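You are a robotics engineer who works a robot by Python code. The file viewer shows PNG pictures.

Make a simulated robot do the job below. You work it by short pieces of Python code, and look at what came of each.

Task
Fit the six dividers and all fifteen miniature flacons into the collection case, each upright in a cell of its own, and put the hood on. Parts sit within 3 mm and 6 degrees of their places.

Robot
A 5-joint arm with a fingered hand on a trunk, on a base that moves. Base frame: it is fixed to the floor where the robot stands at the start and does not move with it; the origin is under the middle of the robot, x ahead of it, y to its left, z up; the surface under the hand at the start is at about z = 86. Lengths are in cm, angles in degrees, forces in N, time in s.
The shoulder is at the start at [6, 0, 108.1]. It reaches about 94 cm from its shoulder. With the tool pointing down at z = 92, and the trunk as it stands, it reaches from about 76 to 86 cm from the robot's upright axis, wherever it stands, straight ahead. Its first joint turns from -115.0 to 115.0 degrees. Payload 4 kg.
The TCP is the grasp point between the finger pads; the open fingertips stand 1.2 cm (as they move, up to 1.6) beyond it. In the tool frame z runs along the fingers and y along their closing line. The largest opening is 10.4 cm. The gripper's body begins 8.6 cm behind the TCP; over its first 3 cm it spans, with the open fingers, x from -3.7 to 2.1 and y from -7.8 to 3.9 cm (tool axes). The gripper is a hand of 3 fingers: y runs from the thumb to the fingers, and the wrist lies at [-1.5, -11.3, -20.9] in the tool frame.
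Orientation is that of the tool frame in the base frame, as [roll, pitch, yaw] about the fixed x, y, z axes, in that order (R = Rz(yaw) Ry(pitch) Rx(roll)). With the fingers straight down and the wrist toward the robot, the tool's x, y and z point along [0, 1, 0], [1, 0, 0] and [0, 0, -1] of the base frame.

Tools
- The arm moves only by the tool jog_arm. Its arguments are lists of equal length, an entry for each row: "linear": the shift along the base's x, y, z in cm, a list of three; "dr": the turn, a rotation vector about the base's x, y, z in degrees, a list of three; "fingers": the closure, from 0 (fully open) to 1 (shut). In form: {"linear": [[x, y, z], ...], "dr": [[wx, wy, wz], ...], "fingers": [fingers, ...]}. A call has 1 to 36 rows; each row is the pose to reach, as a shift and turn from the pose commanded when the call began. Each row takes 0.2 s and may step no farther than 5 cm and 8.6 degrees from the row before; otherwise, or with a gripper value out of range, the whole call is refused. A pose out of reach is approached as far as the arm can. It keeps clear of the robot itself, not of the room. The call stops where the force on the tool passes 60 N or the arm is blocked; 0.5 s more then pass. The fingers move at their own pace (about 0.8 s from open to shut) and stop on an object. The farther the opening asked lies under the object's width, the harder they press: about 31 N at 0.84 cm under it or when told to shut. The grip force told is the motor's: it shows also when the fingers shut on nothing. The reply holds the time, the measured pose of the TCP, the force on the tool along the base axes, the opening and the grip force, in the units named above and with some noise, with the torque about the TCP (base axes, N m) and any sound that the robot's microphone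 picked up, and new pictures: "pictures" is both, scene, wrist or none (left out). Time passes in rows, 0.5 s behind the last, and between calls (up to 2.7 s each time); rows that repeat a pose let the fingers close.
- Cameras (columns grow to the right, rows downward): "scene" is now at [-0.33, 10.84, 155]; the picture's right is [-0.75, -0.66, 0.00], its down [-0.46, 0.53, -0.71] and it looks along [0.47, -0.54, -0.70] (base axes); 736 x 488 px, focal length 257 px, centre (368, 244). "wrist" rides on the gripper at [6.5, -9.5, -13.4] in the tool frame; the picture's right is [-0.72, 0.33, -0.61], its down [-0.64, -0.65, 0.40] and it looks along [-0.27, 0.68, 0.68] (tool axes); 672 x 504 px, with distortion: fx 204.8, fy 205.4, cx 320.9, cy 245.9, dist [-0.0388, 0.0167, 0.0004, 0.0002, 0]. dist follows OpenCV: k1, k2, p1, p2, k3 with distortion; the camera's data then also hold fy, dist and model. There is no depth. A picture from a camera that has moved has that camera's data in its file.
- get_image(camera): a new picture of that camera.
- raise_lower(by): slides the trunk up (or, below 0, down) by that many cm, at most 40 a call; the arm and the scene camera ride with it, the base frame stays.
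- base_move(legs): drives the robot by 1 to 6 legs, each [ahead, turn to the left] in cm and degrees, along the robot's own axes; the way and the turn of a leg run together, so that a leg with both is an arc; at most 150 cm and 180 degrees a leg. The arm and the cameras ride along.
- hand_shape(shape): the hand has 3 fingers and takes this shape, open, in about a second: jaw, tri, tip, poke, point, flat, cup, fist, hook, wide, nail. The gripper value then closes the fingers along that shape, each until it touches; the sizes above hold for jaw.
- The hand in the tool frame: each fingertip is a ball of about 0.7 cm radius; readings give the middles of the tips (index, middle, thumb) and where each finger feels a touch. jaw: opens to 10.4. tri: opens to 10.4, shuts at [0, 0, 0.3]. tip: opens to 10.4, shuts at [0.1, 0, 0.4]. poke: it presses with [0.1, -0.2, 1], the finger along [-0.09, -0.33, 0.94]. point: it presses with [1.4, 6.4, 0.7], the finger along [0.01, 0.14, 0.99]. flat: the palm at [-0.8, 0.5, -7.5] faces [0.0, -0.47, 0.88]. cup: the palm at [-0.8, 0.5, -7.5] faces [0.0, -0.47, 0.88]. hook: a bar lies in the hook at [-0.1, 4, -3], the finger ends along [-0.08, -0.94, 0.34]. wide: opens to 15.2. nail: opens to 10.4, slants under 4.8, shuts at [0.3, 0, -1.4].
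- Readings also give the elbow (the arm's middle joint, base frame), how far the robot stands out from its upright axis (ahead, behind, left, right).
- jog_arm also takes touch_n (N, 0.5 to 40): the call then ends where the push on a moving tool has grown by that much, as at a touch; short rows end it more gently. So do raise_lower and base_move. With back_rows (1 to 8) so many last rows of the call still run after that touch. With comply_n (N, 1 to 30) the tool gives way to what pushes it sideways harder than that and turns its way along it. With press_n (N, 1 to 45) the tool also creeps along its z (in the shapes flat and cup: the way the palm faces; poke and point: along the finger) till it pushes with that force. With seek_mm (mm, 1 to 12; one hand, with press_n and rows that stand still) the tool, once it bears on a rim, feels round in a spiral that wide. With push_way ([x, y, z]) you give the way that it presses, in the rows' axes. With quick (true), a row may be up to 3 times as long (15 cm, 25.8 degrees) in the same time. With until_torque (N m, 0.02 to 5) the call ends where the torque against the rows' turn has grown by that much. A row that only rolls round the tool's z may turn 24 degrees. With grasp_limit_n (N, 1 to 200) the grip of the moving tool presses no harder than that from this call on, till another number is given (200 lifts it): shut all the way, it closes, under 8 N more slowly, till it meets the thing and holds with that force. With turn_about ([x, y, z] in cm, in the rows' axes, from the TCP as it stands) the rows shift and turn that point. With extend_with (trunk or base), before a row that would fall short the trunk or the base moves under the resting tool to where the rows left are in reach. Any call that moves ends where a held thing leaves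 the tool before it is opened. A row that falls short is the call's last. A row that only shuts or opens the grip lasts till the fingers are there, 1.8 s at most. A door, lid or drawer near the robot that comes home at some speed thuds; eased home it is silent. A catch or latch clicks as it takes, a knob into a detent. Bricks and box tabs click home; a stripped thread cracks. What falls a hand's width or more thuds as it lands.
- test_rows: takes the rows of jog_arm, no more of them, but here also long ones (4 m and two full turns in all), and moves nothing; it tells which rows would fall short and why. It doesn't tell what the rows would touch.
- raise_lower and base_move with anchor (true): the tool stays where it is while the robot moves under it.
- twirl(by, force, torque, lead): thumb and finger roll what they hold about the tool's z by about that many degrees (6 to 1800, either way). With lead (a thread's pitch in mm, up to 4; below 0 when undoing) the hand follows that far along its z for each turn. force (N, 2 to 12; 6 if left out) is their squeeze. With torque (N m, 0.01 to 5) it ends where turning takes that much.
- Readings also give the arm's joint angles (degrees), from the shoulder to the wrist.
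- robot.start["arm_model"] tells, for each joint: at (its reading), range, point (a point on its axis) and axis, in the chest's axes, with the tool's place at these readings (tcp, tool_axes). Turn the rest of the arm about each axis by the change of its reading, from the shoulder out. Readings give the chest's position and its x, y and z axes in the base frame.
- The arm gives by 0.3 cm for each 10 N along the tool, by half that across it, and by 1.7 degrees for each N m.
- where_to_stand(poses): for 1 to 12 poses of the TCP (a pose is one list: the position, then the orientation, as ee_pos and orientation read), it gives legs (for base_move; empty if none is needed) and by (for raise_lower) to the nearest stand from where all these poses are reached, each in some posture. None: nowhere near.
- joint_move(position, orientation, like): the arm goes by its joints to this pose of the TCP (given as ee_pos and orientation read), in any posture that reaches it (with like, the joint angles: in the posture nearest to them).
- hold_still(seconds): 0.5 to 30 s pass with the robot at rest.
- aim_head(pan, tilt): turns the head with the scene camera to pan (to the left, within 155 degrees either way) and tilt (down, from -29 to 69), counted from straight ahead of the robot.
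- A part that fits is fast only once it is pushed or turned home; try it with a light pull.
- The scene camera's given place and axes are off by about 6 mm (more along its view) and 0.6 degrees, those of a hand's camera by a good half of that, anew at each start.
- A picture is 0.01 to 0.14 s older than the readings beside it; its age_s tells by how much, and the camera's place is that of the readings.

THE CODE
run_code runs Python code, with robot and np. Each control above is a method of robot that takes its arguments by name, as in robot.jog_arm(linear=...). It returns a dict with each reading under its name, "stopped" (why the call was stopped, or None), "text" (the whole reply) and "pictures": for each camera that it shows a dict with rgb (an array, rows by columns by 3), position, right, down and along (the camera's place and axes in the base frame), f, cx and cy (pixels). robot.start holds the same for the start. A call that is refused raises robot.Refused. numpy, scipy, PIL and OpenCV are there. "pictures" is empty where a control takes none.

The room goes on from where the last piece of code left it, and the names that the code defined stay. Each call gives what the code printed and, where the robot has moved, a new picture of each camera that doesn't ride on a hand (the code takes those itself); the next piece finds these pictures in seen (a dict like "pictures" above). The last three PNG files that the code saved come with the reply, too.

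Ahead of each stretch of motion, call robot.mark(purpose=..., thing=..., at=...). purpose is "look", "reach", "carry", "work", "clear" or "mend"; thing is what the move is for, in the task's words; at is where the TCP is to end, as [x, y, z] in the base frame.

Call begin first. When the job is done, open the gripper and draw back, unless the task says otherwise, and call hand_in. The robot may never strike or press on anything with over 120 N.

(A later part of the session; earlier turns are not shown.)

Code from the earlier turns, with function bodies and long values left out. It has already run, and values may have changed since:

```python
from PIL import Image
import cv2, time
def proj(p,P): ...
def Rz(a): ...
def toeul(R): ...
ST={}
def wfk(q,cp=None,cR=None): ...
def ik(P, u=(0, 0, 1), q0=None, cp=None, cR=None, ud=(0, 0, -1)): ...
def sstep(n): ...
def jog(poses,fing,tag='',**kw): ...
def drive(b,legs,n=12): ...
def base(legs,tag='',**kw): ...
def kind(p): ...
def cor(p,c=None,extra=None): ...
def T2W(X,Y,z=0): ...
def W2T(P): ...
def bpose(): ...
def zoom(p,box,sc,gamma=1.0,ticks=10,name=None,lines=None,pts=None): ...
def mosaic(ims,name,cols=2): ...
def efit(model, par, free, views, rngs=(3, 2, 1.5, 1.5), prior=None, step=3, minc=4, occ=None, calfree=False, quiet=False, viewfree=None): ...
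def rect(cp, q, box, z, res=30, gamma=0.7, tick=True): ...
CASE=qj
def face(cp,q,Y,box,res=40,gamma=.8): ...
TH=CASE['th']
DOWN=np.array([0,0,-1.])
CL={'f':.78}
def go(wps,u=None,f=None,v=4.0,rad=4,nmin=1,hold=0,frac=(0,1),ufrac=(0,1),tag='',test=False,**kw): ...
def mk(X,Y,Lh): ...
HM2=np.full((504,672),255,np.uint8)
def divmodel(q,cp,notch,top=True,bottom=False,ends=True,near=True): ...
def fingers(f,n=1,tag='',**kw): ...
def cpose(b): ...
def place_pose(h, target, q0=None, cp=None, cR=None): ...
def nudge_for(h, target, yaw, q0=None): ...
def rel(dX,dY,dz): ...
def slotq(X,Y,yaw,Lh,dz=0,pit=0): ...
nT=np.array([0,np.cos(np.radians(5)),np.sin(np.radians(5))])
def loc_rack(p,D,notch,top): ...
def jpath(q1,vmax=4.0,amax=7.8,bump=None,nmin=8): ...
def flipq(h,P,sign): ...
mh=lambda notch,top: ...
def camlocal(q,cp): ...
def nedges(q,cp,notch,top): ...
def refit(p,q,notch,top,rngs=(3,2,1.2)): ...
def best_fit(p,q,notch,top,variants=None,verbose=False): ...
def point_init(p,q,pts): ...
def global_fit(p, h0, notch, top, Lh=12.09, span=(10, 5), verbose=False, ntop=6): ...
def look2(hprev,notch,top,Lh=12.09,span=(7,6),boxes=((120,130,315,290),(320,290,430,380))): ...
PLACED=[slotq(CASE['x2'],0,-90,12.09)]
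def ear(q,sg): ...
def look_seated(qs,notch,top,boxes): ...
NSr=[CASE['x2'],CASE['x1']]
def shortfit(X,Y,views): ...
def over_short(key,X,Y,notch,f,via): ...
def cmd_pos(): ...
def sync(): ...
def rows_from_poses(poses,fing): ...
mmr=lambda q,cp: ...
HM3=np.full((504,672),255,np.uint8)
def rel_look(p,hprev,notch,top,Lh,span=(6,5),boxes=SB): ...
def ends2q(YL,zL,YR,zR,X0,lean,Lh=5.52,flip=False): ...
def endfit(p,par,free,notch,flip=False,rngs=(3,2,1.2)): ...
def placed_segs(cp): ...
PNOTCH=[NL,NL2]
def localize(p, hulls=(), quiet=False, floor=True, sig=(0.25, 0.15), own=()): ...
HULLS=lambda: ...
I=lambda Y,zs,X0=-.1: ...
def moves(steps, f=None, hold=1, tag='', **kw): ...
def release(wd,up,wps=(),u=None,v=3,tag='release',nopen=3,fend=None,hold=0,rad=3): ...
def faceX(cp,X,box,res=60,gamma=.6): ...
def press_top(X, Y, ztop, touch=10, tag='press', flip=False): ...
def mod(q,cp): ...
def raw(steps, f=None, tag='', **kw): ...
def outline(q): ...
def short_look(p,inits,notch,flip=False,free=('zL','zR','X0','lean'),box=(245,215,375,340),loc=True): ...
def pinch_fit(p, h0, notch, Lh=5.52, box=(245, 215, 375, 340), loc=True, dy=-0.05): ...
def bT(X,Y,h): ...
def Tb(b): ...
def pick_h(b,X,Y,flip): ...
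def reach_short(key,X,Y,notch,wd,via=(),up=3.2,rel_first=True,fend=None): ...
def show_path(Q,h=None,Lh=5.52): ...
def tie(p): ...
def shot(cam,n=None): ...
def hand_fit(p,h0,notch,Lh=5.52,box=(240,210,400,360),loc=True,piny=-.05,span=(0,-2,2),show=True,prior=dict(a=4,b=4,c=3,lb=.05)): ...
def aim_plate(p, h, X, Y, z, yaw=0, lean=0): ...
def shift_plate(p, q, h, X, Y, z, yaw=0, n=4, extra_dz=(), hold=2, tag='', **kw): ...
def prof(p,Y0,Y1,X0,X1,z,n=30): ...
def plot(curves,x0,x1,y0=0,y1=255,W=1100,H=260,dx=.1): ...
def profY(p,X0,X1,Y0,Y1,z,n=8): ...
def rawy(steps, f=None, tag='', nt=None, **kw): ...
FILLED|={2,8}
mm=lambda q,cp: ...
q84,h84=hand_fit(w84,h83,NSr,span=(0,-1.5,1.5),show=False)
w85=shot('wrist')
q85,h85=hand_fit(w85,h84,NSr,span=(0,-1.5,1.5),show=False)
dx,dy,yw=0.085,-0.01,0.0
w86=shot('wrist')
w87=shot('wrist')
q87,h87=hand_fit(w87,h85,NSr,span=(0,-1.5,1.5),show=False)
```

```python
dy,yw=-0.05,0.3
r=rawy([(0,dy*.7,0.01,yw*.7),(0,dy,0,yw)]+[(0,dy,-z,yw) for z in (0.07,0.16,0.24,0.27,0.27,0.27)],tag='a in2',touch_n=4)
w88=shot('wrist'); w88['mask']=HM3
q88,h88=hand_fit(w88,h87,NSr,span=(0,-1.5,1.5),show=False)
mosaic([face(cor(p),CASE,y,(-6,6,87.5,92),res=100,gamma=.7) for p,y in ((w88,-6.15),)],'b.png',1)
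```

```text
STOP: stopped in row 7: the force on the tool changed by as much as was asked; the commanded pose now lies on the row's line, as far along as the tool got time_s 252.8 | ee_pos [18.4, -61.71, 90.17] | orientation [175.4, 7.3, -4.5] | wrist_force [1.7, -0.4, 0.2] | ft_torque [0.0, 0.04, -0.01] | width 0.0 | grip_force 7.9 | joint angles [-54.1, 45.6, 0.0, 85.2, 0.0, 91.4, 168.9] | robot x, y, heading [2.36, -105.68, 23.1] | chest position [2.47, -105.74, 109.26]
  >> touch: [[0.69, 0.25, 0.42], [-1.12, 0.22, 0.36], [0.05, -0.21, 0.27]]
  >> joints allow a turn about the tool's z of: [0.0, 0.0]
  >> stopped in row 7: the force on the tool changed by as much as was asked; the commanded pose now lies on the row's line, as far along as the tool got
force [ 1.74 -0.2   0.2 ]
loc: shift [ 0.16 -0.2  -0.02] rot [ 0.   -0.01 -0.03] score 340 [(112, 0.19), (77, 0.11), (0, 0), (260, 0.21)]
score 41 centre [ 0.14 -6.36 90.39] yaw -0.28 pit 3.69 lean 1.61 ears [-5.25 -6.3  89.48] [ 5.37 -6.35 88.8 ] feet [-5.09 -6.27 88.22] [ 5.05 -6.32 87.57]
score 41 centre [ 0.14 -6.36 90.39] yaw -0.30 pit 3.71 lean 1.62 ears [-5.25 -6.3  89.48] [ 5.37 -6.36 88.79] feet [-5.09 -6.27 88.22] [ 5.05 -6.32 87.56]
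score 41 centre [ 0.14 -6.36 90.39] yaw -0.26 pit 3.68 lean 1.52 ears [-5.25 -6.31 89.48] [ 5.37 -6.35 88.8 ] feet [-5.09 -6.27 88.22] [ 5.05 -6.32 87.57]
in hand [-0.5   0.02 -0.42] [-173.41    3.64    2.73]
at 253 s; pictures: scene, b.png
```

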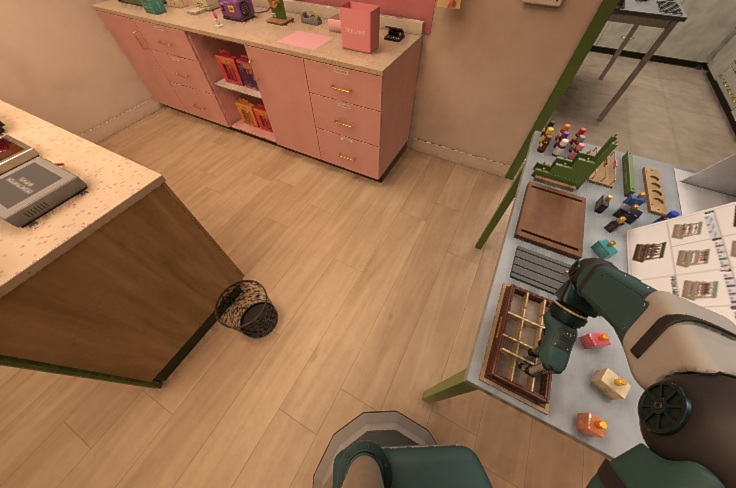

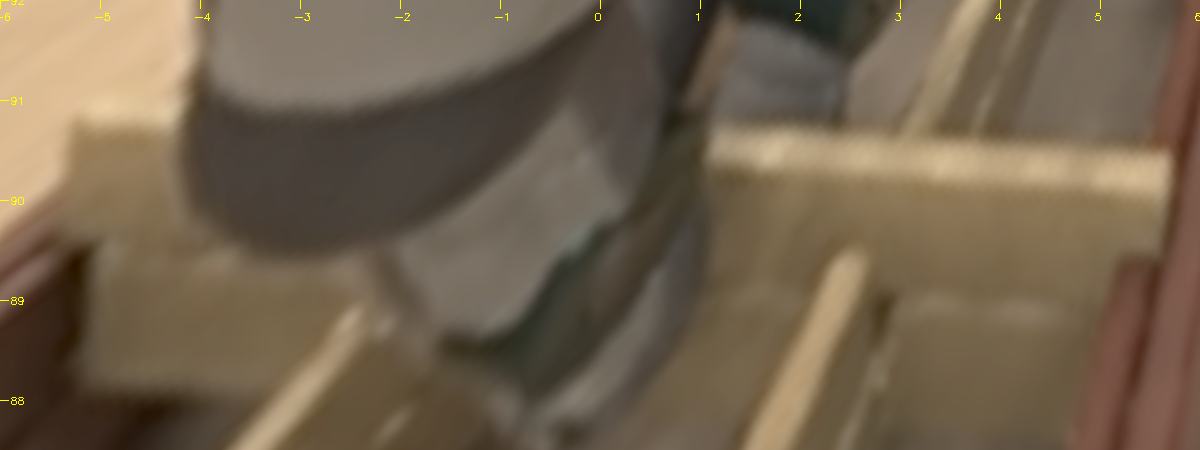

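```python
r=rawy([(0,0.01,0.1,0),(0,0.02,0.2,-0.3),(0.02,0.02,0.27,-0.5),(0.07,0.02,0.29,-0.5),(0.11,0.02,0.28,-0.5),(0.11,0.02,0.2,-0.5),(0.11,0.02,0.1,-0.5),(0.11,0.02,0.03,-0.5)]+[(0.11,0.02,0.02,-0.5)]*3,tag='a in3')
w89=shot('wrist'); w89['mask']=HM3
q89,h89=hand_fit(w89,h87,NSr,span=(0,-1.5,1.5),show=False)
mosaic([face(cor(p),CASE,y,(-6,6,87.5,92),res=100,gamma=.7) for p,y in ((w89,-6.15),)],'b.png',1)
```

```text
STOP: None time_s 255.0 | ee_pos [18.43, -61.66, 90.13] | orientation [175.4, 7.0, -5.2] | wrist_force [-0.5, 0.1, -0.3] | ft_torque [0.0, 0.03, -0.02] | width 0.0 | grip_force 7.7 | joint angles [-54.0, 45.3, 0.0, 85.6, 0.0, 91.1, 169.5] | robot x, y, heading [2.36, -105.68, 23.1] | chest position [2.45, -105.73, 109.26]
  >> mean force: [-0.85, 0.09, 0.14]
  >> touch: [[0.71, 0.2, 0.45], [-1.15, 0.17, 0.31], [0.03, -0.14, 0.31]]
  >> joints allow a turn about the tool's z of: [0.0, 0.0]
force [-0.85 -0.01  0.14]
loc: shift [ 0.07 -0.3  -0.03] rot [-0.01  0.07 -0.09] score 311 [(105, 0.16), (77, 0.09), (0, 0), (255, 0.32)]
score 44 centre [ 0.14 -6.41 90.4 ] yaw -0.02 pit 3.22 lean 1.53 ears [-5.25 -6.38 89.45] [ 5.38 -6.38 88.85] feet [-5.08 -6.35 88.19] [ 5.07 -6.35 87.61]
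score 43 centre [ 0.13 -6.42 90.4 ] yaw -0.04 pit 3.26 lean 1.47 ears [-5.25 -6.38 89.45] [ 5.38 -6.39 88.85] feet [-5.08 -6.35 88.19] [ 5.06 -6.36 87.61]
score 43 centre [ 0.14 -6.42 90.39] yaw -0.07 pit 3.29 lean 1.43 ears [-5.25 -6.38 89.45] [ 5.37 -6.39 88.84] feet [-5.08 -6.35 88.19] [ 5.06 -6.36 87.61]
in hand [-0.57  0.01 -0.39] [-173.71    3.75    1.97]
at 255 s; pictures: scene, b.png
```

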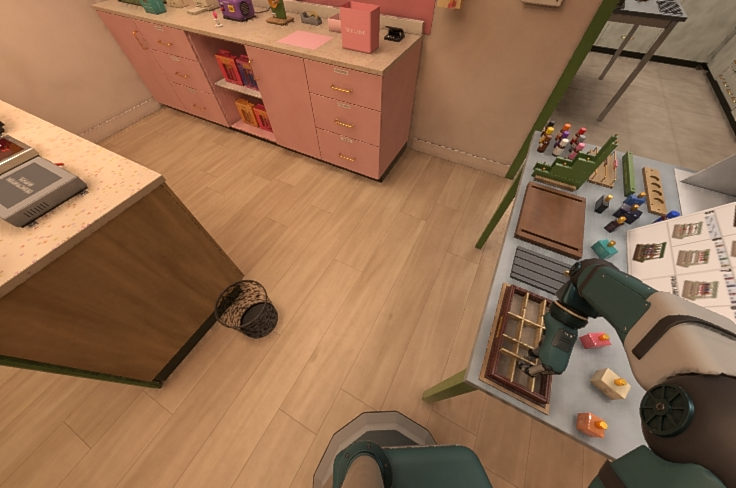

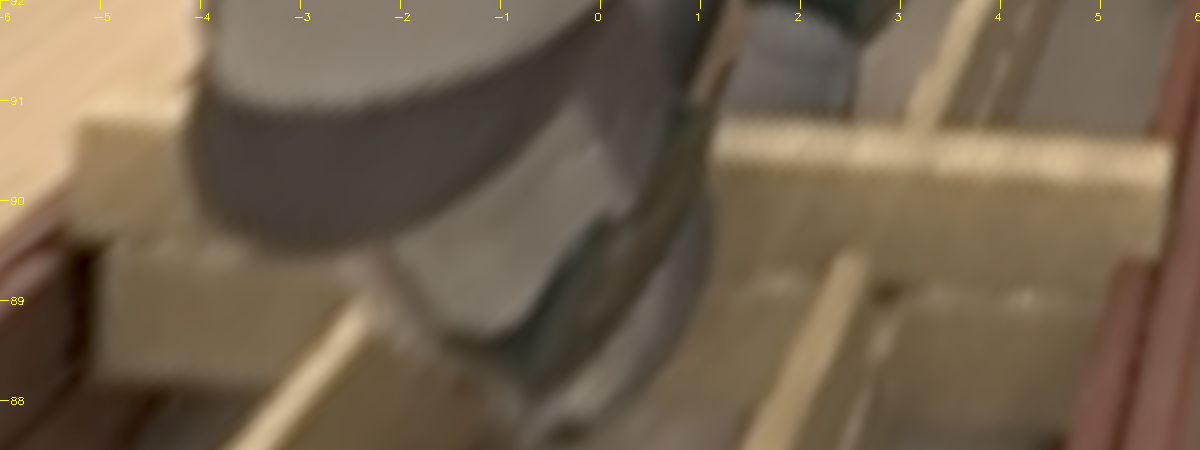

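```python
r=rawy([(0,0.0,-z,0) for z in (0.05,0.11,0.15,0.15,0.15,0.15)],tag='a in4')
w90=shot('wrist'); w90['mask']=HM3
q90,h90=hand_fit(w90,h89,NSr,span=(0,-1.5,1.5),show=False)
mosaic([face(cor(p),CASE,y,(-6,6,87,91.5),res=100,gamma=.7) for p,y in ((w89,-6.18),(w90,-6.18),)],'b.png',1)
```

```text
STOP: None time_s 256.3 | ee_pos [18.23, -61.76, 89.62] | orientation [175.4, 7.0, -5.2] | wrist_force [-1.2, -0.4, 0.6] | ft_torque [0.0, -0.01, 0.0] | width 0.0 | grip_force 8.1 | joint angles [-54.0, 45.6, 0.0, 85.6, 0.0, 90.8, 169.5] | robot x, y, heading [2.36, -105.68, 23.1] | chest position [2.44, -105.74, 109.26]
  >> mean force: [-1.39, 0.06, 0.22]
  >> touch: [[0.77, 0.22, 0.39], [-1.07, 0.04, 0.37], [-0.01, -0.18, 0.29]]
  >> joints allow a turn about the tool's z of: [0.0, 0.0]
force [-1.39 -0.11  0.22]
loc: shift [ 0.05 -0.07 -0.09] rot [-0.08 -0.07 -0.14] score 300 [(108, 0.21), (74, 0.09), (0, 0), (216, 0.21)]
score 41 centre [ 0.1  -6.35 90.17] yaw -0.10 pit 0.61 lean 1.30 ears [-5.23 -6.31 88.98] [ 5.41 -6.33 88.86] feet [-5.01 -6.28 87.72] [ 5.15 -6.3  87.61]
score 41 centre [ 0.1  -6.35 90.17] yaw -0.06 pit 0.56 lean 1.30 ears [-5.23 -6.31 88.97] [ 5.41 -6.32 88.87] feet [-5.   -6.28 87.72] [ 5.15 -6.3  87.62]
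score 41 centre [ 0.11 -6.35 90.17] yaw -0.15 pit 0.66 lean 1.29 ears [-5.23 -6.31 88.98] [ 5.41 -6.33 88.86] feet [-5.   -6.28 87.73] [ 5.16 -6.3  87.61]
in hand [-0.6   0.01 -0.36] [-173.95    6.06    2.17]
at 256 s; pictures: scene, b.png
```

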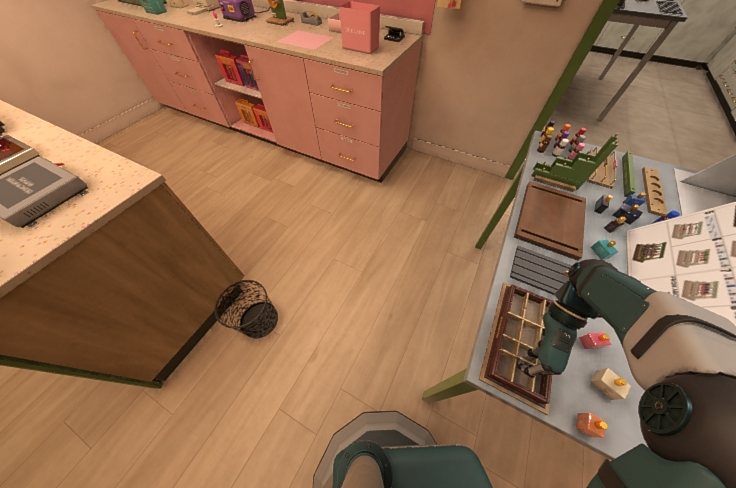

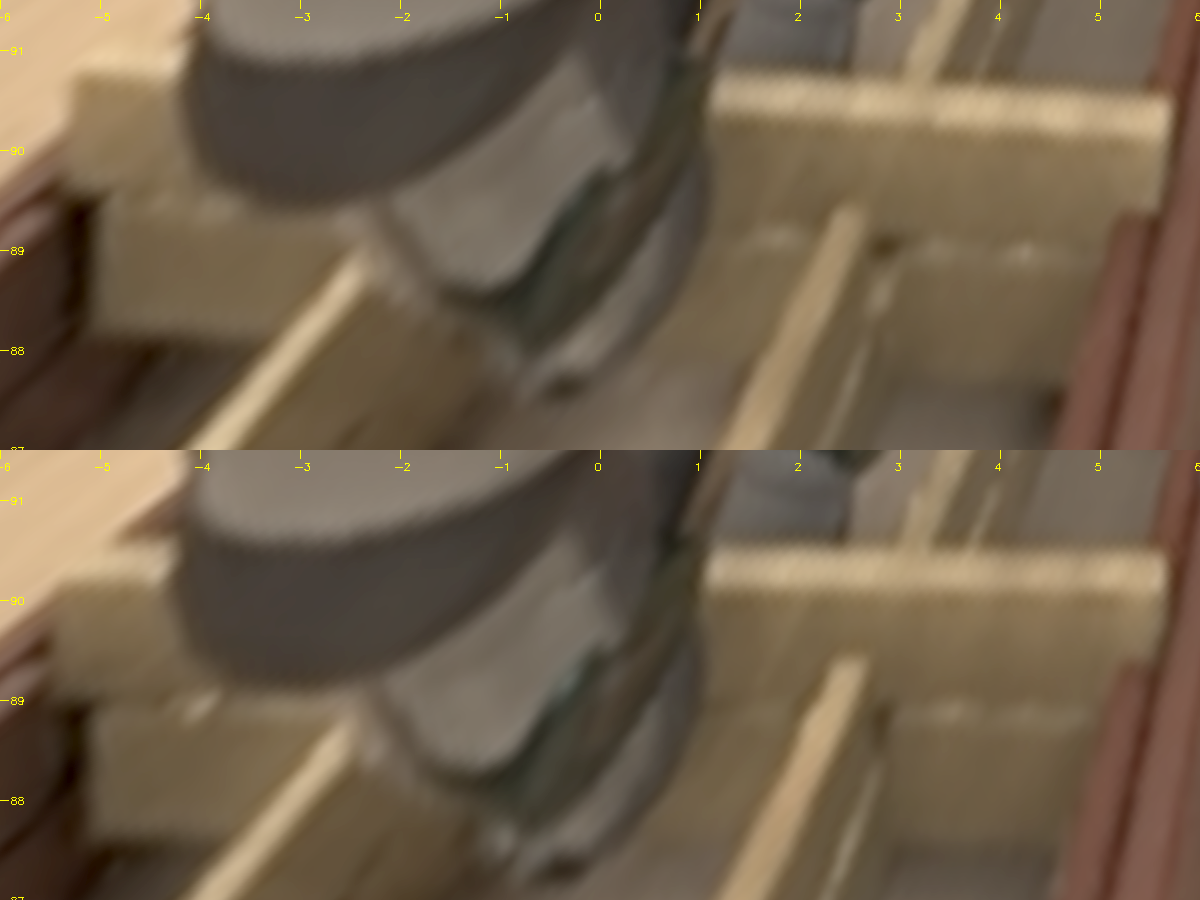

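```python
r=rawy([(-0.04,0.0,-0.03,0)]+[(-0.07,0.0,-z,0) for z in (0.12,0.26,0.4,0.52,0.62,0.7,0.74)],tag='a home',touch_n=4)
w91=shot('wrist'); w91['mask']=HM3
q91,h91=hand_fit(w91,h90,NSr,span=(0,-1.5,1.5),show=False)
Image.fromarray(rect(cor(w91),CASE,(-7,7,-11,3),89.56,res=60,gamma=.6)).save('b.png')
```

```text
STOP: None time_s 258.4 | ee_pos [18.38, -61.53, 89.11] | orientation [175.4, 6.9, -5.1] | wrist_force [-1.6, -3.2, 1.0] | ft_torque [0.01, -0.03, -0.02] | width 0.0 | grip_force 8.1 | joint angles [-54.1, 46.3, 0.0, 85.3, 0.0, 90.4, 169.6] | robot x, y, heading [2.36, -105.68, 23.1] | chest position [2.44, -105.76, 109.26]
  >> touch: [[0.71, 0.25, 0.37], [-0.96, 0.34, 0.31], [0.09, -0.22, 0.26]]
  >> joints allow a turn about the tool's z of: [0.0, 0.0]
force [-1.21 -3.37  1.  ]
loc: shift [ 0.17 -0.18  0.01] rot [-0.02  0.15 -0.07] score 296 [(112, 0.25), (74, 0.09), (0, 0), (259, 0.29)]
score 43 centre [ 0.02 -6.36 89.56] yaw -0.04 pit 0.68 lean 0.87 ears [-5.31 -6.33 88.38] [ 5.33 -6.34 88.25] feet [-5.09 -6.32 87.12] [ 5.07 -6.32 87.  ]
score 42 centre [ 0.03 -6.36 89.57] yaw 0.16 pit 0.50 lean 0.95 ears [-5.3  -6.35 88.36] [ 5.34 -6.32 88.27] feet [-5.07 -6.33 87.11] [ 5.09 -6.3  87.02]
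score 42 centre [ 0.03 -6.36 89.57] yaw 0.20 pit 0.47 lean 0.95 ears [-5.3  -6.35 88.36] [ 5.34 -6.32 88.27] feet [-5.07 -6.33 87.11] [ 5.09 -6.3  87.03]
in hand [-0.6   0.01 -0.4 ] [-174.35    6.22    2.17]
at 258 s; pictures: scene, b.png
```

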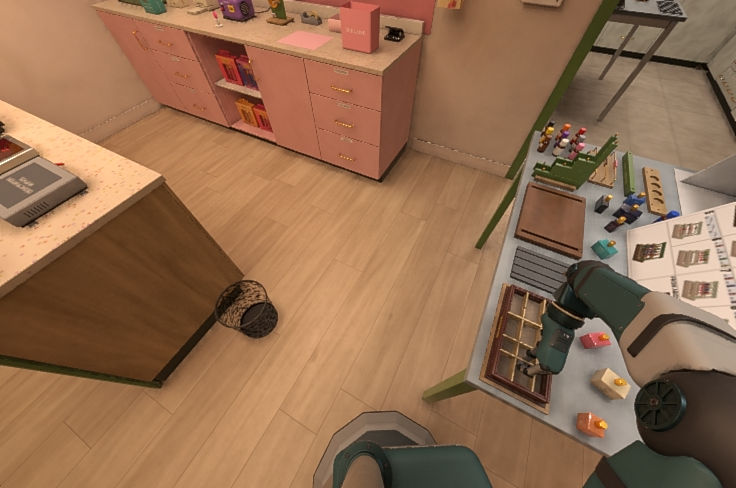

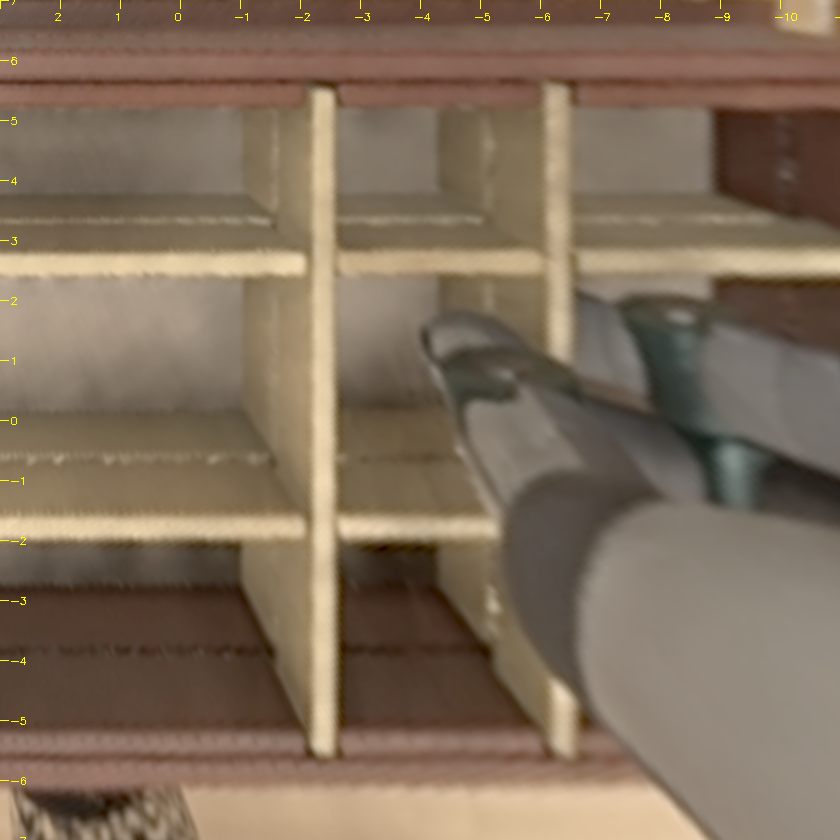

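```python
PLACED.append(slotq(0.0,CASE['y4'],0,5.52)); PNOTCH.append(NSr); FILLED|={3,9}
G=T2W(12.55,24.53,88.75)
qb,e=ik(G,nT,[-48,59,61,17,-15],ud=Rz(TH)@[0,1,0]); ub=wfk(qb)[1].T@DOWN; print(qb,e,np.degrees(np.arcsin(ub[0])))
robot.mark(purpose='clear',thing='short divider',at=(ST['p']+[0,0,5]).round(1).tolist())
r=release(1.55,5.5,v=2.2,tag='release a')
robot.mark(purpose='reach',thing='short divider',at=(G+[0,0,2.6]).round(1).tolist())
qb2,e=ik(G+[0,0,2.6],ub,qb); print(qb2,e)
po,Q=jpath(qb2,bump=[0,-7.5,0,0,0]); show_path(Q)
```

```text
[-46.6   56.61  66.74  13.16 -18.41] 0.0013306072026691947 12.56106162134647
STOP: None time_s 260.3 | ee_pos [18.31, -61.42, 94.75] | orientation [175.5, 6.9, -5.0] | wrist_force [-0.5, 0.2, 0.1] | ft_torque [-0.03, -0.04, 0.02] | width 1.58 | grip_force 0.1 | joint angles [-54.2, 41.3, 0.0, 84.3, 0.0, 96.3, 169.7] | robot x, y, heading [2.36, -105.68, 23.1] | chest position [2.46, -105.72, 109.26]
  >> joints allow a turn about the tool's z of: [0.0, 0.0]
[-46.6   54.13  66.85  15.5  -18.41] 1.486928147922034e-06
rows 35 step 1.59 7.68
[-54.  41.  84.  96. 169.] tcp [ 18. -61.  95.] cam [ 27. -51. 106.] wrist [ 20. -49. 115.]
[-54.  41.  84.  95. 166.] tcp [ 18. -60.  95.] cam [ 27. -51. 106.] wrist [ 21. -49. 115.]
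[-54.  41.  83.  91. 159.] tcp [ 19. -59.  94.] cam [ 27. -49. 107.] wrist [ 21. -48. 116.]
[-53.  40.  82.  87. 148.] tcp [ 19. -56.  95.] cam [ 27. -47. 107.] wrist [ 21. -48. 117.]
[-53.  40.  81.  81. 134.] tcp [ 19. -53.  95.] cam [ 26. -44. 109.] wrist [ 22. -48. 118.]
[-52.  39.  80.  75. 120.] tcp [ 20. -50.  96.] cam [ 26. -42. 110.] wrist [ 23. -48. 119.]
[-52.  39.  78.  69. 107.] tcp [ 20. -47.  96.] cam [ 25. -40. 112.] wrist [ 23. -48. 120.]
[-51.  39.  77.  63.  93.] tcp [ 21. -45.  97.] cam [ 23. -39. 114.] wrist [ 24. -48. 121.]
[-51.  40.  76.  57.  79.] tcp [ 22. -43.  97.] cam [ 22. -39. 115.] wrist [ 24. -48. 121.]
[-50.  41.  75.  51.  65.] tcp [ 23. -41.  97.] cam [ 21. -38. 115.] wrist [ 25. -47. 120.]
[-49.  42.  73.  46.  52.] tcp [ 24. -40.  97.] cam [ 21. -39. 114.] wrist [ 26. -47. 120.]
[-49.  44.  72.  40.  38.] tcp [ 26. -38.  96.] cam [ 20. -39. 113.] wrist [ 27. -46. 119.]
[-48.  46.  71.  34.  24.] tcp [ 28. -37.  95.] cam [ 20. -40. 111.] wrist [ 27. -46. 117.]
[-48.  49.  70.  28.  10.] tcp [ 30. -35.  94.] cam [ 21. -41. 109.] wrist [ 28. -46. 115.]
[-47.  51.  68.  22.  -2.] tcp [ 31. -34.  93.] cam [ 22. -41. 106.] wrist [ 29. -45. 114.]
[-47.  53.  68.  19. -11.] tcp [ 33. -33.  92.] cam [ 23. -42. 104.] wrist [ 29. -45. 112.]
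[-47.  54.  67.  16. -17.] tcp [ 34. -33.  92.] cam [ 23. -42. 103.] wrist [ 29. -45. 111.]
[-47.  54.  67.  16. -18.] tcp [ 34. -33.  91.] cam [ 24. -42. 102.] wrist [ 30. -45. 111.]
at 260 s; pictures: scene
```

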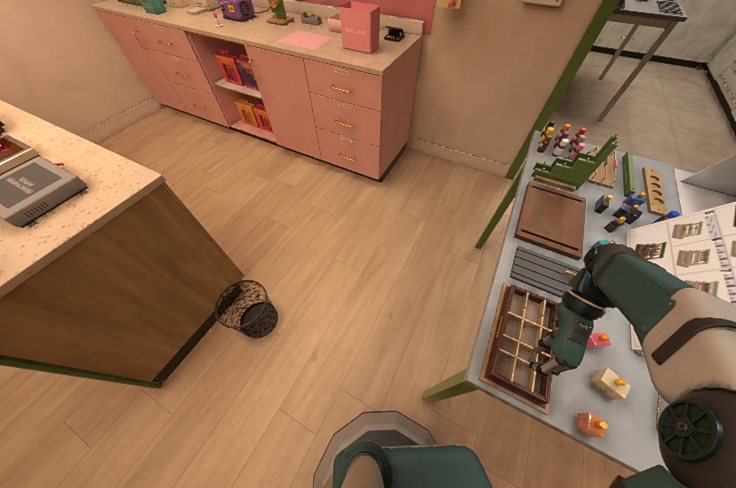

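```python
po+=[po[-1]]*(min(2,36-len(po)))
r=jog(po,CL['f'],'over b'); print(r['fingertips'])
w92=shot('wrist')
D=dict(mk(12.4,24.53,5.52),z=89.1); mm=lambda q,cp:divmodel(q,cp,NSr,False)
qq=efit(mm,D,['x','y'],[w92],rngs=(3,2,1.2),step=2); Tb_=W2T([qq['x'],qq['y'],qq['z']]); print('divider',Tb_,'tcp',W2T(ST['p']),W2T(w92['tp']))
c=cor(w92); zoom(c,(200,190,400,370),4.5,.8,20,'a.png',lines=mm(qq,c)+nedges(qq,c,NSr,False));
```

```text
STOP: None time_s 267.7 | ee_pos [33.97, -32.5, 91.38] | orientation [174.8, 12.5, 173.2] | wrist_force [0.3, 0.0, -0.4] | ft_torque [-0.03, 0.03, 0.05] | width 1.58 | grip_force 0.0 | joint angles [-46.6, 54.0, 0.0, 67.0, 0.0, 15.2, -18.4] | robot x, y, heading [2.36, -105.68, 23.1] | chest position [2.46, -105.73, 109.26]
  >> joints allow a turn about the tool's z of: [0.0, 0.0]
[[0.58, 1.52, 0.39], [-1.1, 1.53, 0.39], [-0.01, -1.51, 0.36]]
x=33.89(0.05) y=-32.63(0.02)
  n,med [(55, 0.08)]
divider [12.49 24.43 89.1 ] tcp [12.56 24.57 91.38] [12.51 24.42 91.37]
at 268 s; pictures: scene, a.png
```

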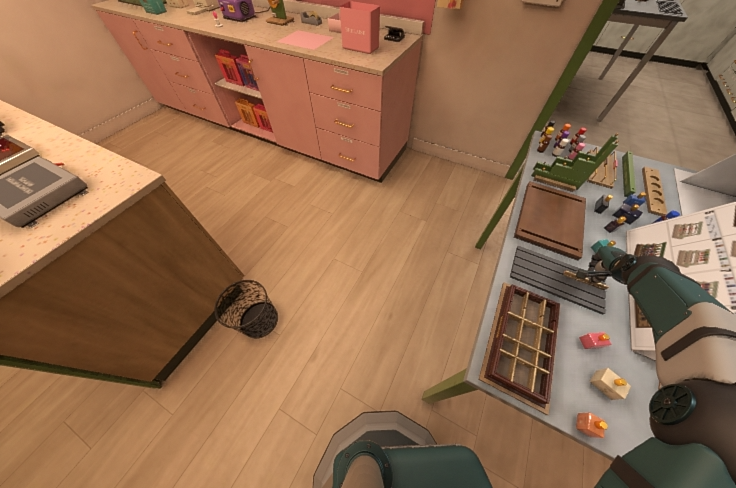

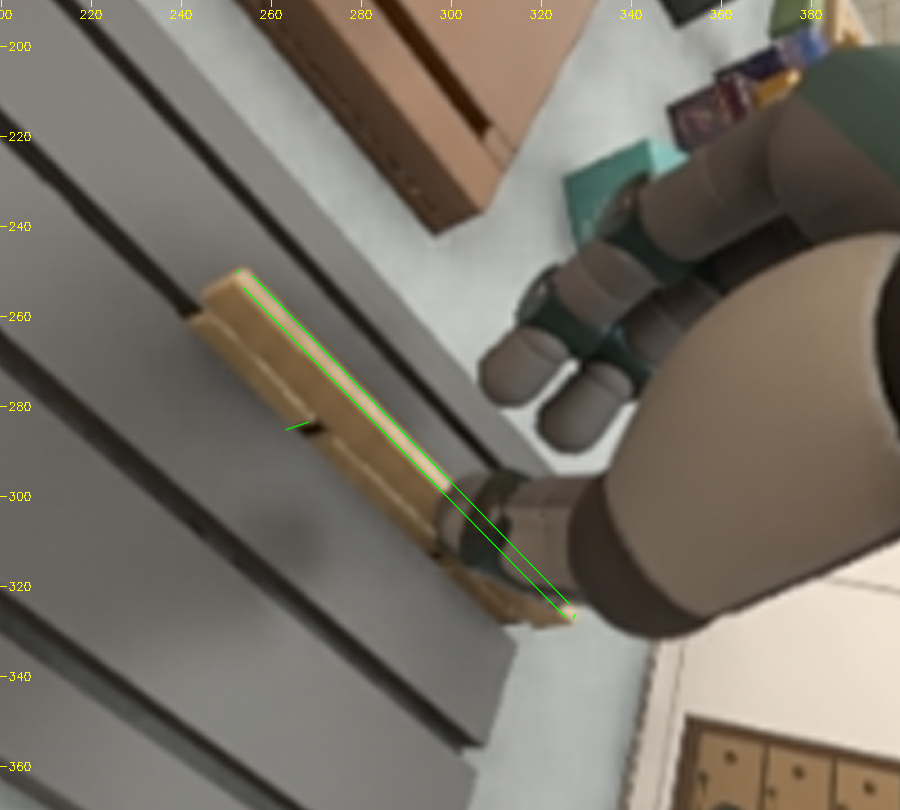

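```python
robot.mark(purpose='reach',thing='short divider',at=T2W(12.6,24.45,88.72).round(1).tolist())
t=sstep(5); r=rawy([(0.1*min(1,2*k),0.02*min(1,2*k),-2.64*k,0) for k in t],tag='down b',touch_n=4)
if not r['stopped']:
    r=fingers(1.0,2,'grip b',grasp_limit_n=8); print(r['fingertips'])
    w93=shot('wrist'); w93['mask']=HM3
    D=dict(mk(12.49,24.43,5.52),z=89.1)
    qb3=efit(mm,D,['x','y'],[w93],rngs=(3,2,1.2),step=2); print(W2T([qb3['x'],qb3['y'],qb3['z']]),W2T(w93['tp']))
    hb=(w93['tR'].T@(np.array([qb3['x'],qb3['y'],89.1])-w93['tp']),w93['tR'].T@Rz(TH)); print(hb[0],toeul(hb[1]))
    tgt=T2W(0.03,CASE['y1'],92.75)
    d=nudge_for(hb,tgt,TH,ST['q']); bb=drive(bpose(),[[d,0]],1)[-1]; P,R,qup,yw,e=place_pose(hb,tgt+[0,0,1.8],ST['q'],*cpose(bb)); Pn=wfk(qup)[0]; print('nudge',d,qup,e,W2T(Pn))
    robot.mark(purpose='carry',thing='short divider',at=T2W(.15,7.2,92.4).round(1).tolist())
    r=go([ST['p']+[0,0,5.5],Pn],v=3,rad=3,hold=1,tag='lift b')
    w94=shot('wrist'); w94['mask']=HM3
    q94,h94=hand_fit(w94,hb,NSr,loc=True)
    print('nudge',nudge_for(h94,tgt,TH,ST['q']))
```

```text
STOP: None time_s 269.4 | ee_pos [34.03, -32.43, 88.56] | orientation [174.8, 12.5, 173.1] | wrist_force [0.5, -0.3, 0.0] | ft_torque [-0.03, 0.05, -0.02] | width 1.58 | grip_force 0.0 | joint angles [-46.6, 56.7, 0.0, 66.7, 0.0, 12.8, -18.3] | robot x, y, heading [2.36, -105.68, 23.1] | chest position [2.45, -105.73, 109.26]
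  >> joints allow a turn about the tool's z of: [0.0, 0.0]
force [ 0.53 -0.24  0.  ]
STOP: None time_s 270.7 | ee_pos [34.01, -32.45, 88.53] | orientation [174.8, 12.5, 173.1] | wrist_force [0.6, -0.9, 0.2] | ft_torque [0.01, -0.05, 0.05] | width 0.03 | grip_force 7.8 | joint angles [-46.6, 56.7, 0.0, 66.7, 0.0, 12.8, -18.4] | robot x, y, heading [2.36, -105.68, 23.1] | chest position [2.45, -105.74, 109.26]
  >> mean force: [0.0, -0.25, 0.31]
  >> touch: [[0.54, 0.23, 0.24], [-1.11, 0.16, 0.36], [-0.03, -0.23, 0.44]]
  >> joints allow a turn about the tool's z of: [0.0, 0.0]
[[0.62, 0.7, 0.35], [-1.15, 0.64, 0.38], [-0.04, -0.66, 0.35]]
x=33.73(0.04) y=-32.67(0.03)
  n,med [(27, 0.09)]
[12.34 24.38 89.1 ] [12.59 24.68 88.6 ]
[ 0.14 -0.25 -0.57] [ 174.71  -12.56 -178.89]
nudge -10.94042174600772 [-46.58  33.49 100.2    2.64 -18.42] 1.406200479093436e-12 [ 9.78 12.95 94.04]
STOP: None time_s 272.6 | ee_pos [29.85, -43.54, 94.01] | orientation [174.6, 12.7, 173.0] | wrist_force [0.8, 0.1, -0.7] | ft_torque [-0.01, -0.04, 0.03] | width 0.02 | grip_force 8.7 | joint angles [-46.6, 33.8, 0.0, 99.8, 0.0, 2.6, -18.3] | robot x, y, heading [2.36, -105.68, 23.1] | chest position [2.46, -105.74, 109.26]
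  >> touch: [[0.55, 0.16, 0.23], [-1.12, 0.2, 0.51], [0.01, -0.22, 0.29]]
  >> joints allow a turn about the tool's z of: [0.0, 0.0]
   err [ 0.02  0.17 -0.03] [ 0.17 -0.22  0.04]
code39:29: RuntimeWarning: invalid value encountered in cast
  h=cv2.convexHull(np.round(proj(cp,P)).astype(np.int32)); t=np.zeros_like(m); cv2.fillConvexPoly(t,h,255); m[cv2.dilate(t,np.ones((2*grow+1,)*2,np.uint8))>0]=0
loc: shift [-0.03 -0.03 -0.27] rot [ 0.   -0.01 -0.09] score 236 [(0, 0), (0, 0), (0, 0), (282, 0.16)]
score 51 centre [ 9.74 13.1  94.26] yaw -1.77 pit 2.25 lean -1.09 ears [ 4.37 13.24 93.22] [15.   12.91 92.8 ] feet [ 4.56 13.21 91.96] [14.71 12.9  91.56]
score 47 centre [ 9.61 13.11 94.27] yaw -2.67 pit 1.32 lean -1.15 ears [ 4.27 13.33 93.14] [14.89 12.84 92.89] feet [ 4.48 13.3  91.88] [14.62 12.82 91.65]
score 41 centre [ 9.74 13.06 94.06] yaw -2.23 pit 0.50 lean 3.91 ears [ 4.41 13.35 92.85] [15.05 12.93 92.76] feet [ 4.65 13.43 91.61] [14.8  13.03 91.52]
in hand [-0.12  0.04 -0.57] [ 173.05  -14.6  -176.95]
nudge -11.808796939054561
at 273 s; pictures: scene, a.png
```

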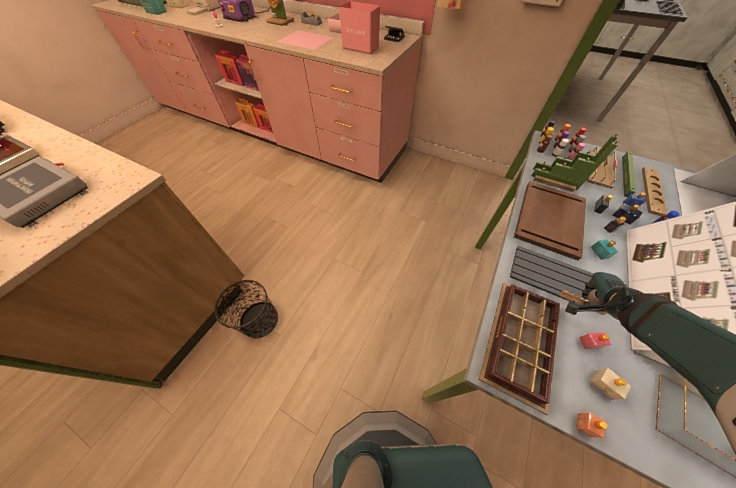

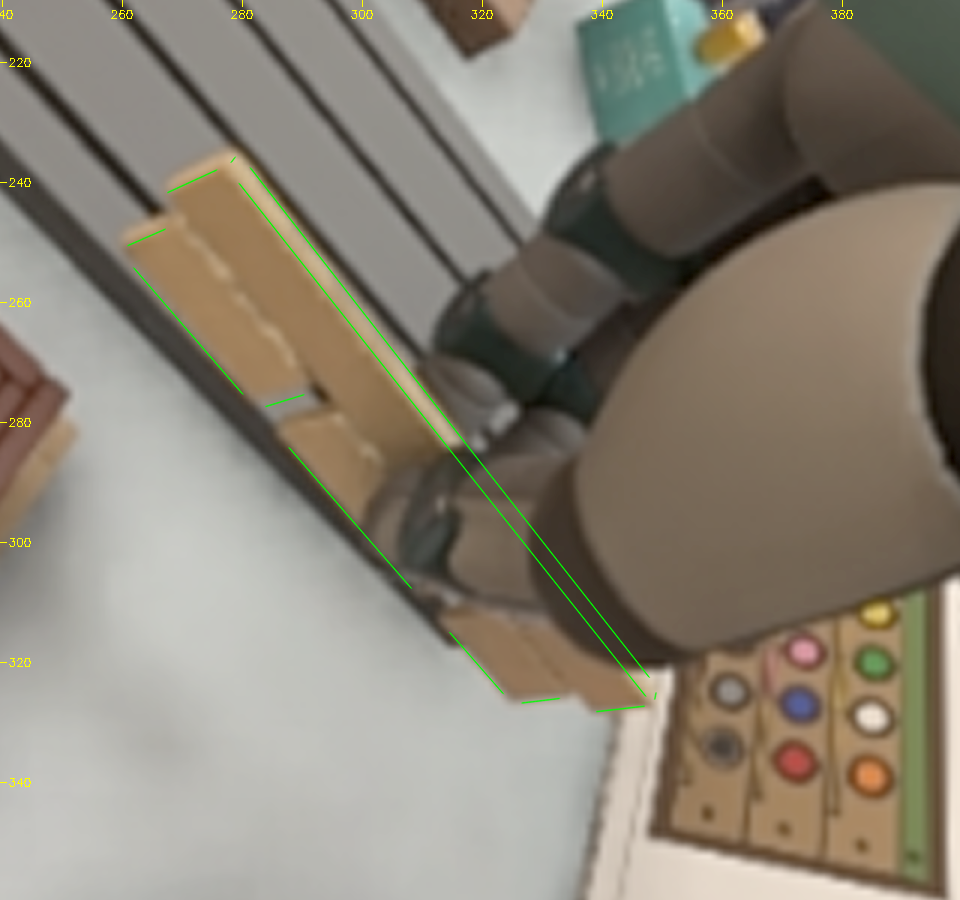

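```python
def with_mask(p,hulls,grow=2):
    q=dict(p); cp=cor(p); m=(p.get('mask',HM2) if kind(p)=='w' else p.get('mask',np.full(p['rgb'].shape[:2],255,np.uint8))).copy()
    for P in hulls:
        P=np.array(P); E=np.array([a+(b-a)*t for i,a in enumerate(P) for b in P[i+1:] for t in np.linspace(0,1,7)])
        d=E-cp['position']; dz=d@cp['along']; ok=dz>0.35*np.linalg.norm(d,axis=1)
        if ok.sum()<3: continue
        h=cv2.convexHull(np.round(proj(cp,E[ok])).astype(np.int32)); t=np.zeros_like(m); cv2.fillConvexPoly(t,h,255); m[cv2.dilate(t,np.ones((2*grow+1,)*2,np.uint8))>0]=0
    q['mask']=m; return q
s94=shot('scene',6); c=cor(s94)
Image.fromarray(rect(c,CASE,(-8,26,-16,20),86,res=25,gamma=.8)).save('b.png')
```

```text
at 273 s; pictures: b.png
```

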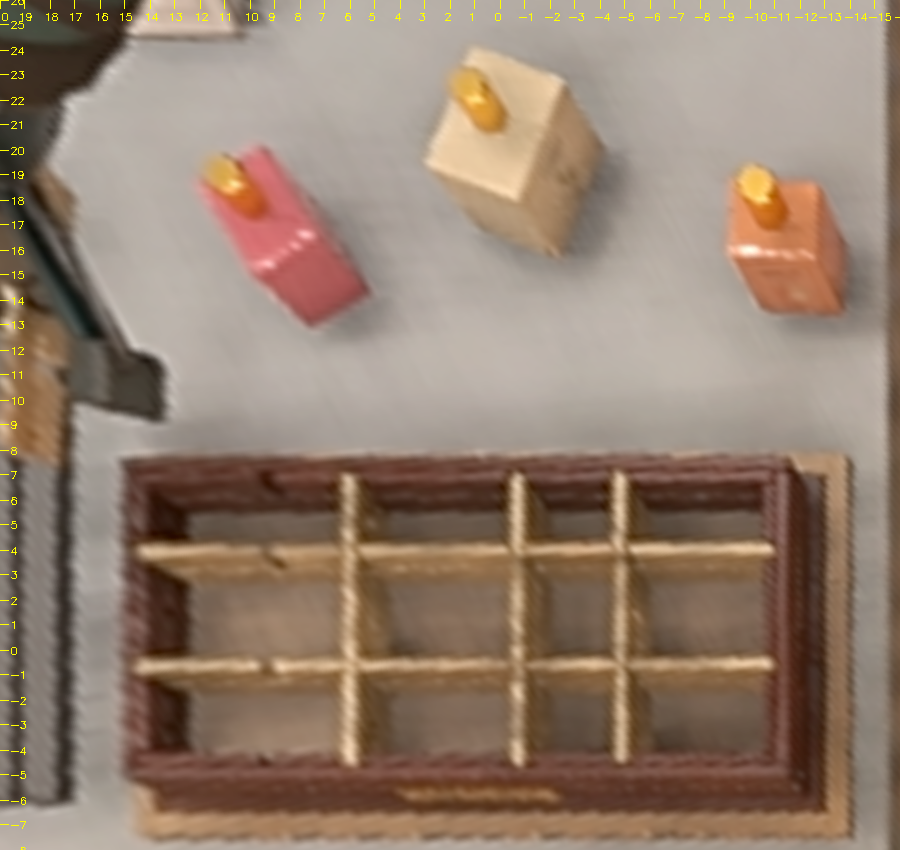

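```python
with_mask.__defaults__=(4,)
r=base([[-11.0,0]],'back for b')
w95=shot('wrist'); w95['mask']=HM3
h0=(np.array([0.0,0,-.5]),hb[1])
q95,h95=hand_fit(w95,h0,NSr,span=(0,-1.5,1.5))
print('nudge',nudge_for(h95,tgt,TH,ST['q']))
P,R=aim_plate(w95,h95,0.03,CASE['y1'],92.75)
```

```text
STOP: None time_s 274.1 | ee_pos [19.41, -47.98, 94.03] | orientation [174.7, 12.5, 173.0] | wrist_force [0.1, 0.1, 0.2] | ft_torque [-0.04, 0.01, -0.01] | width 0.02 | grip_force 7.8 | joint angles [-46.6, 33.8, 0.0, 99.7, 0.0, 2.7, -18.3] | robot x, y, heading [-7.99, -110.06, 23.0] | chest position [-8.07, -110.19, 109.23]
  >> touch: [[0.61, 0.23, 0.31], [-1.11, 0.24, 0.41], [-0.04, -0.2, 0.29]]
loc: shift [ 0.    0.11 -0.14] rot [ 0.03 -0.04 -0.09] score 361 [(138, 0.12), (90, 0.08), (2, 0.62), (248, 0.24)]
score 49 centre [-0.22  7.52 94.46] yaw -2.93 pit 1.65 lean 0.32 ears [-5.56  7.8  93.36] [ 5.06  7.26 93.06] feet [-5.36  7.8  92.11] [ 4.78  7.28 91.81]
score 48 centre [-0.22  7.52 94.46] yaw -2.93 pit 1.64 lean 0.33 ears [-5.56  7.8  93.36] [ 5.06  7.26 93.06] feet [-5.36  7.8  92.11] [ 4.78  7.28 91.82]
score 47 centre [-0.07  7.52 94.44] yaw -1.96 pit 2.70 lean 0.48 ears [-5.44  7.72 93.44] [ 5.18  7.35 92.94] feet [-5.26  7.72 92.18] [ 4.89  7.37 91.7 ]
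in hand [ 0.    0.03 -0.6 ] [ 174.28  -14.07 -175.86]
nudge 1.5555087240213459
aim [ 0.16  7.12 92.3 ] [-46.56  35.14 100.97  -0.16 -22.48] pit -1.06 e 0.000
at 274 s; pictures: scene, a.png
```

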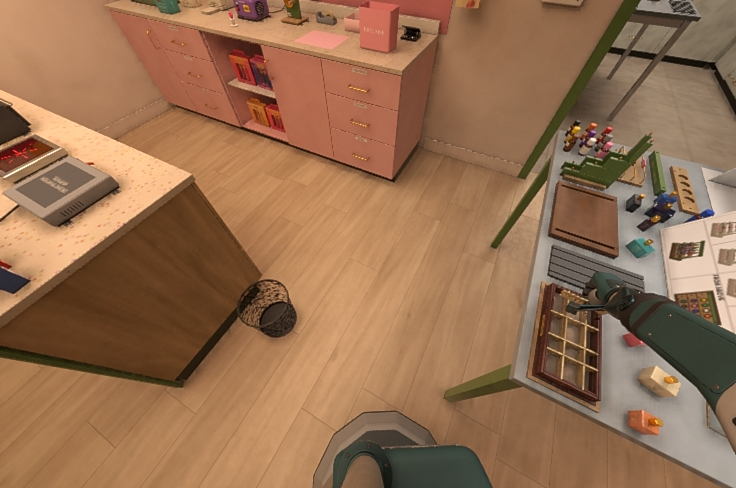

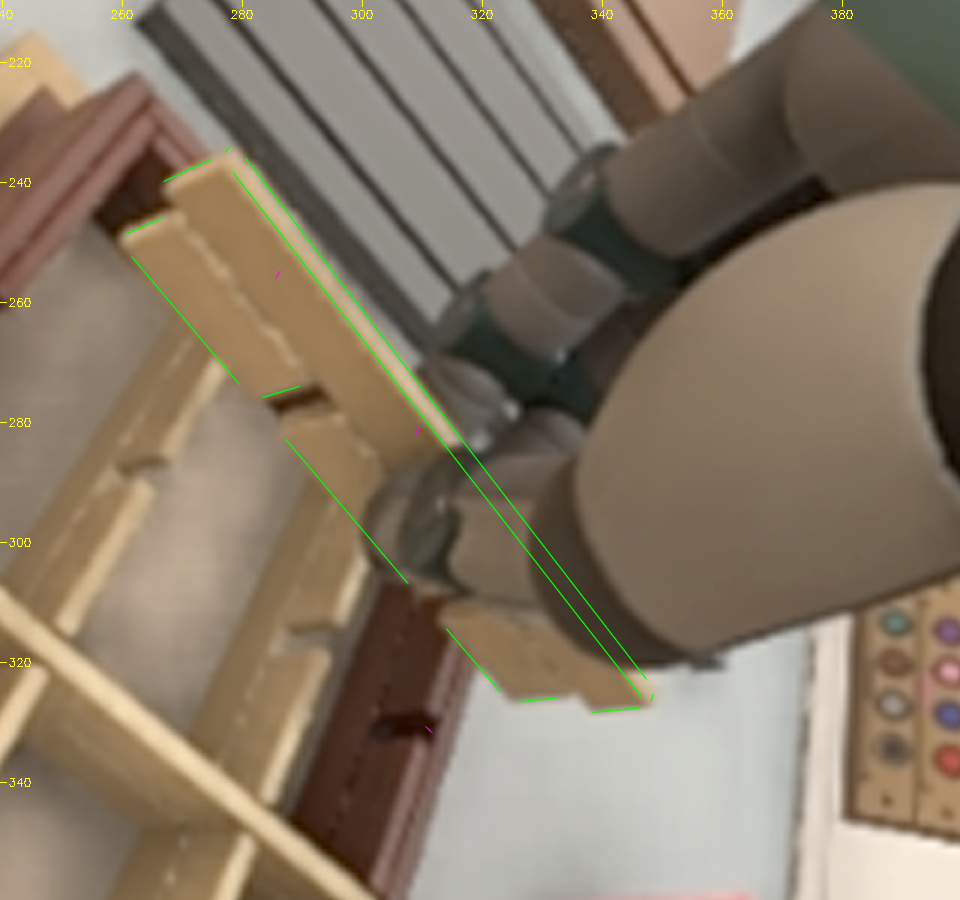

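```python
r=shift_plate(w95,q95,h95,-0.03,CASE['y1'],92.7,yaw=-0.4,n=5,tag='above y1')
w96=shot('wrist'); w96['mask']=HM3
q96,h96=hand_fit(w96,h95,NSr,span=(0,-1.5,1.5))
mosaic([face(cor(p),CASE,y,(-6,6,88.5,93.5),res=100,gamma=.7) for p,y in ((w96,7.03),)],'b.png',1)
```

```text
aim [ 0.1   7.12 92.25] [-46.58  35.19 100.94  -0.08 -21.89] pit -0.64 e 0.000
shift [ 0.21 -0.31 -1.75] turn [-0.35 -2.33  2.53]
STOP: None time_s 275.6 | ee_pos [19.6, -48.23, 92.17] | orientation [175.1, 14.8, 175.5] | wrist_force [0.5, -0.8, 0.5] | ft_torque [-0.01, -0.02, 0.04] | width 0.12 | grip_force 7.5 | joint angles [-46.6, 35.4, 0.0, 100.8, 0.0, -0.2, -21.7] | robot x, y, heading [-7.97, -110.05, 23.0] | chest position [-7.96, -110.14, 109.3]
  >> mean force: [-0.19, -0.02, -0.03]
  >> touch: [[0.61, 0.14, 0.32], [-0.93, 0.13, 0.27], [-0.03, -0.11, 0.26]]
  >> joints allow a turn about the tool's z of: [0.0, 0.0]
force [-0.19 -0.04 -0.03]
loc: shift [-0.14  0.1  -0.04] rot [ 0.03 -0.17 -0.1 ] score 315 [(93, 0.18), (85, 0.12), (0, 0), (257, 0.26)]
score 52 centre [-0.09  7.24 92.64] yaw -1.43 pit -2.46 lean 0.17 ears [-5.35  7.37 91.16] [ 5.28  7.11 91.62] feet [-5.06  7.37 89.92] [ 5.09  7.12 90.36]
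score 51 centre [-0.09  7.24 92.64] yaw -1.44 pit -2.42 lean 0.21 ears [-5.35  7.37 91.16] [ 5.28  7.11 91.61] feet [-5.06  7.37 89.92] [ 5.09  7.12 90.35]
score 51 centre [-0.09  7.24 92.64] yaw -1.43 pit -2.43 lean 0.20 ears [-5.35  7.37 91.16] [ 5.28  7.11 91.61] feet [-5.06  7.37 89.92] [ 5.09  7.12 90.35]
in hand [ 0.03  0.03 -0.59] [ 174.13  -12.32 -175.02]
at 276 s; pictures: scene, a.png, b.png
```

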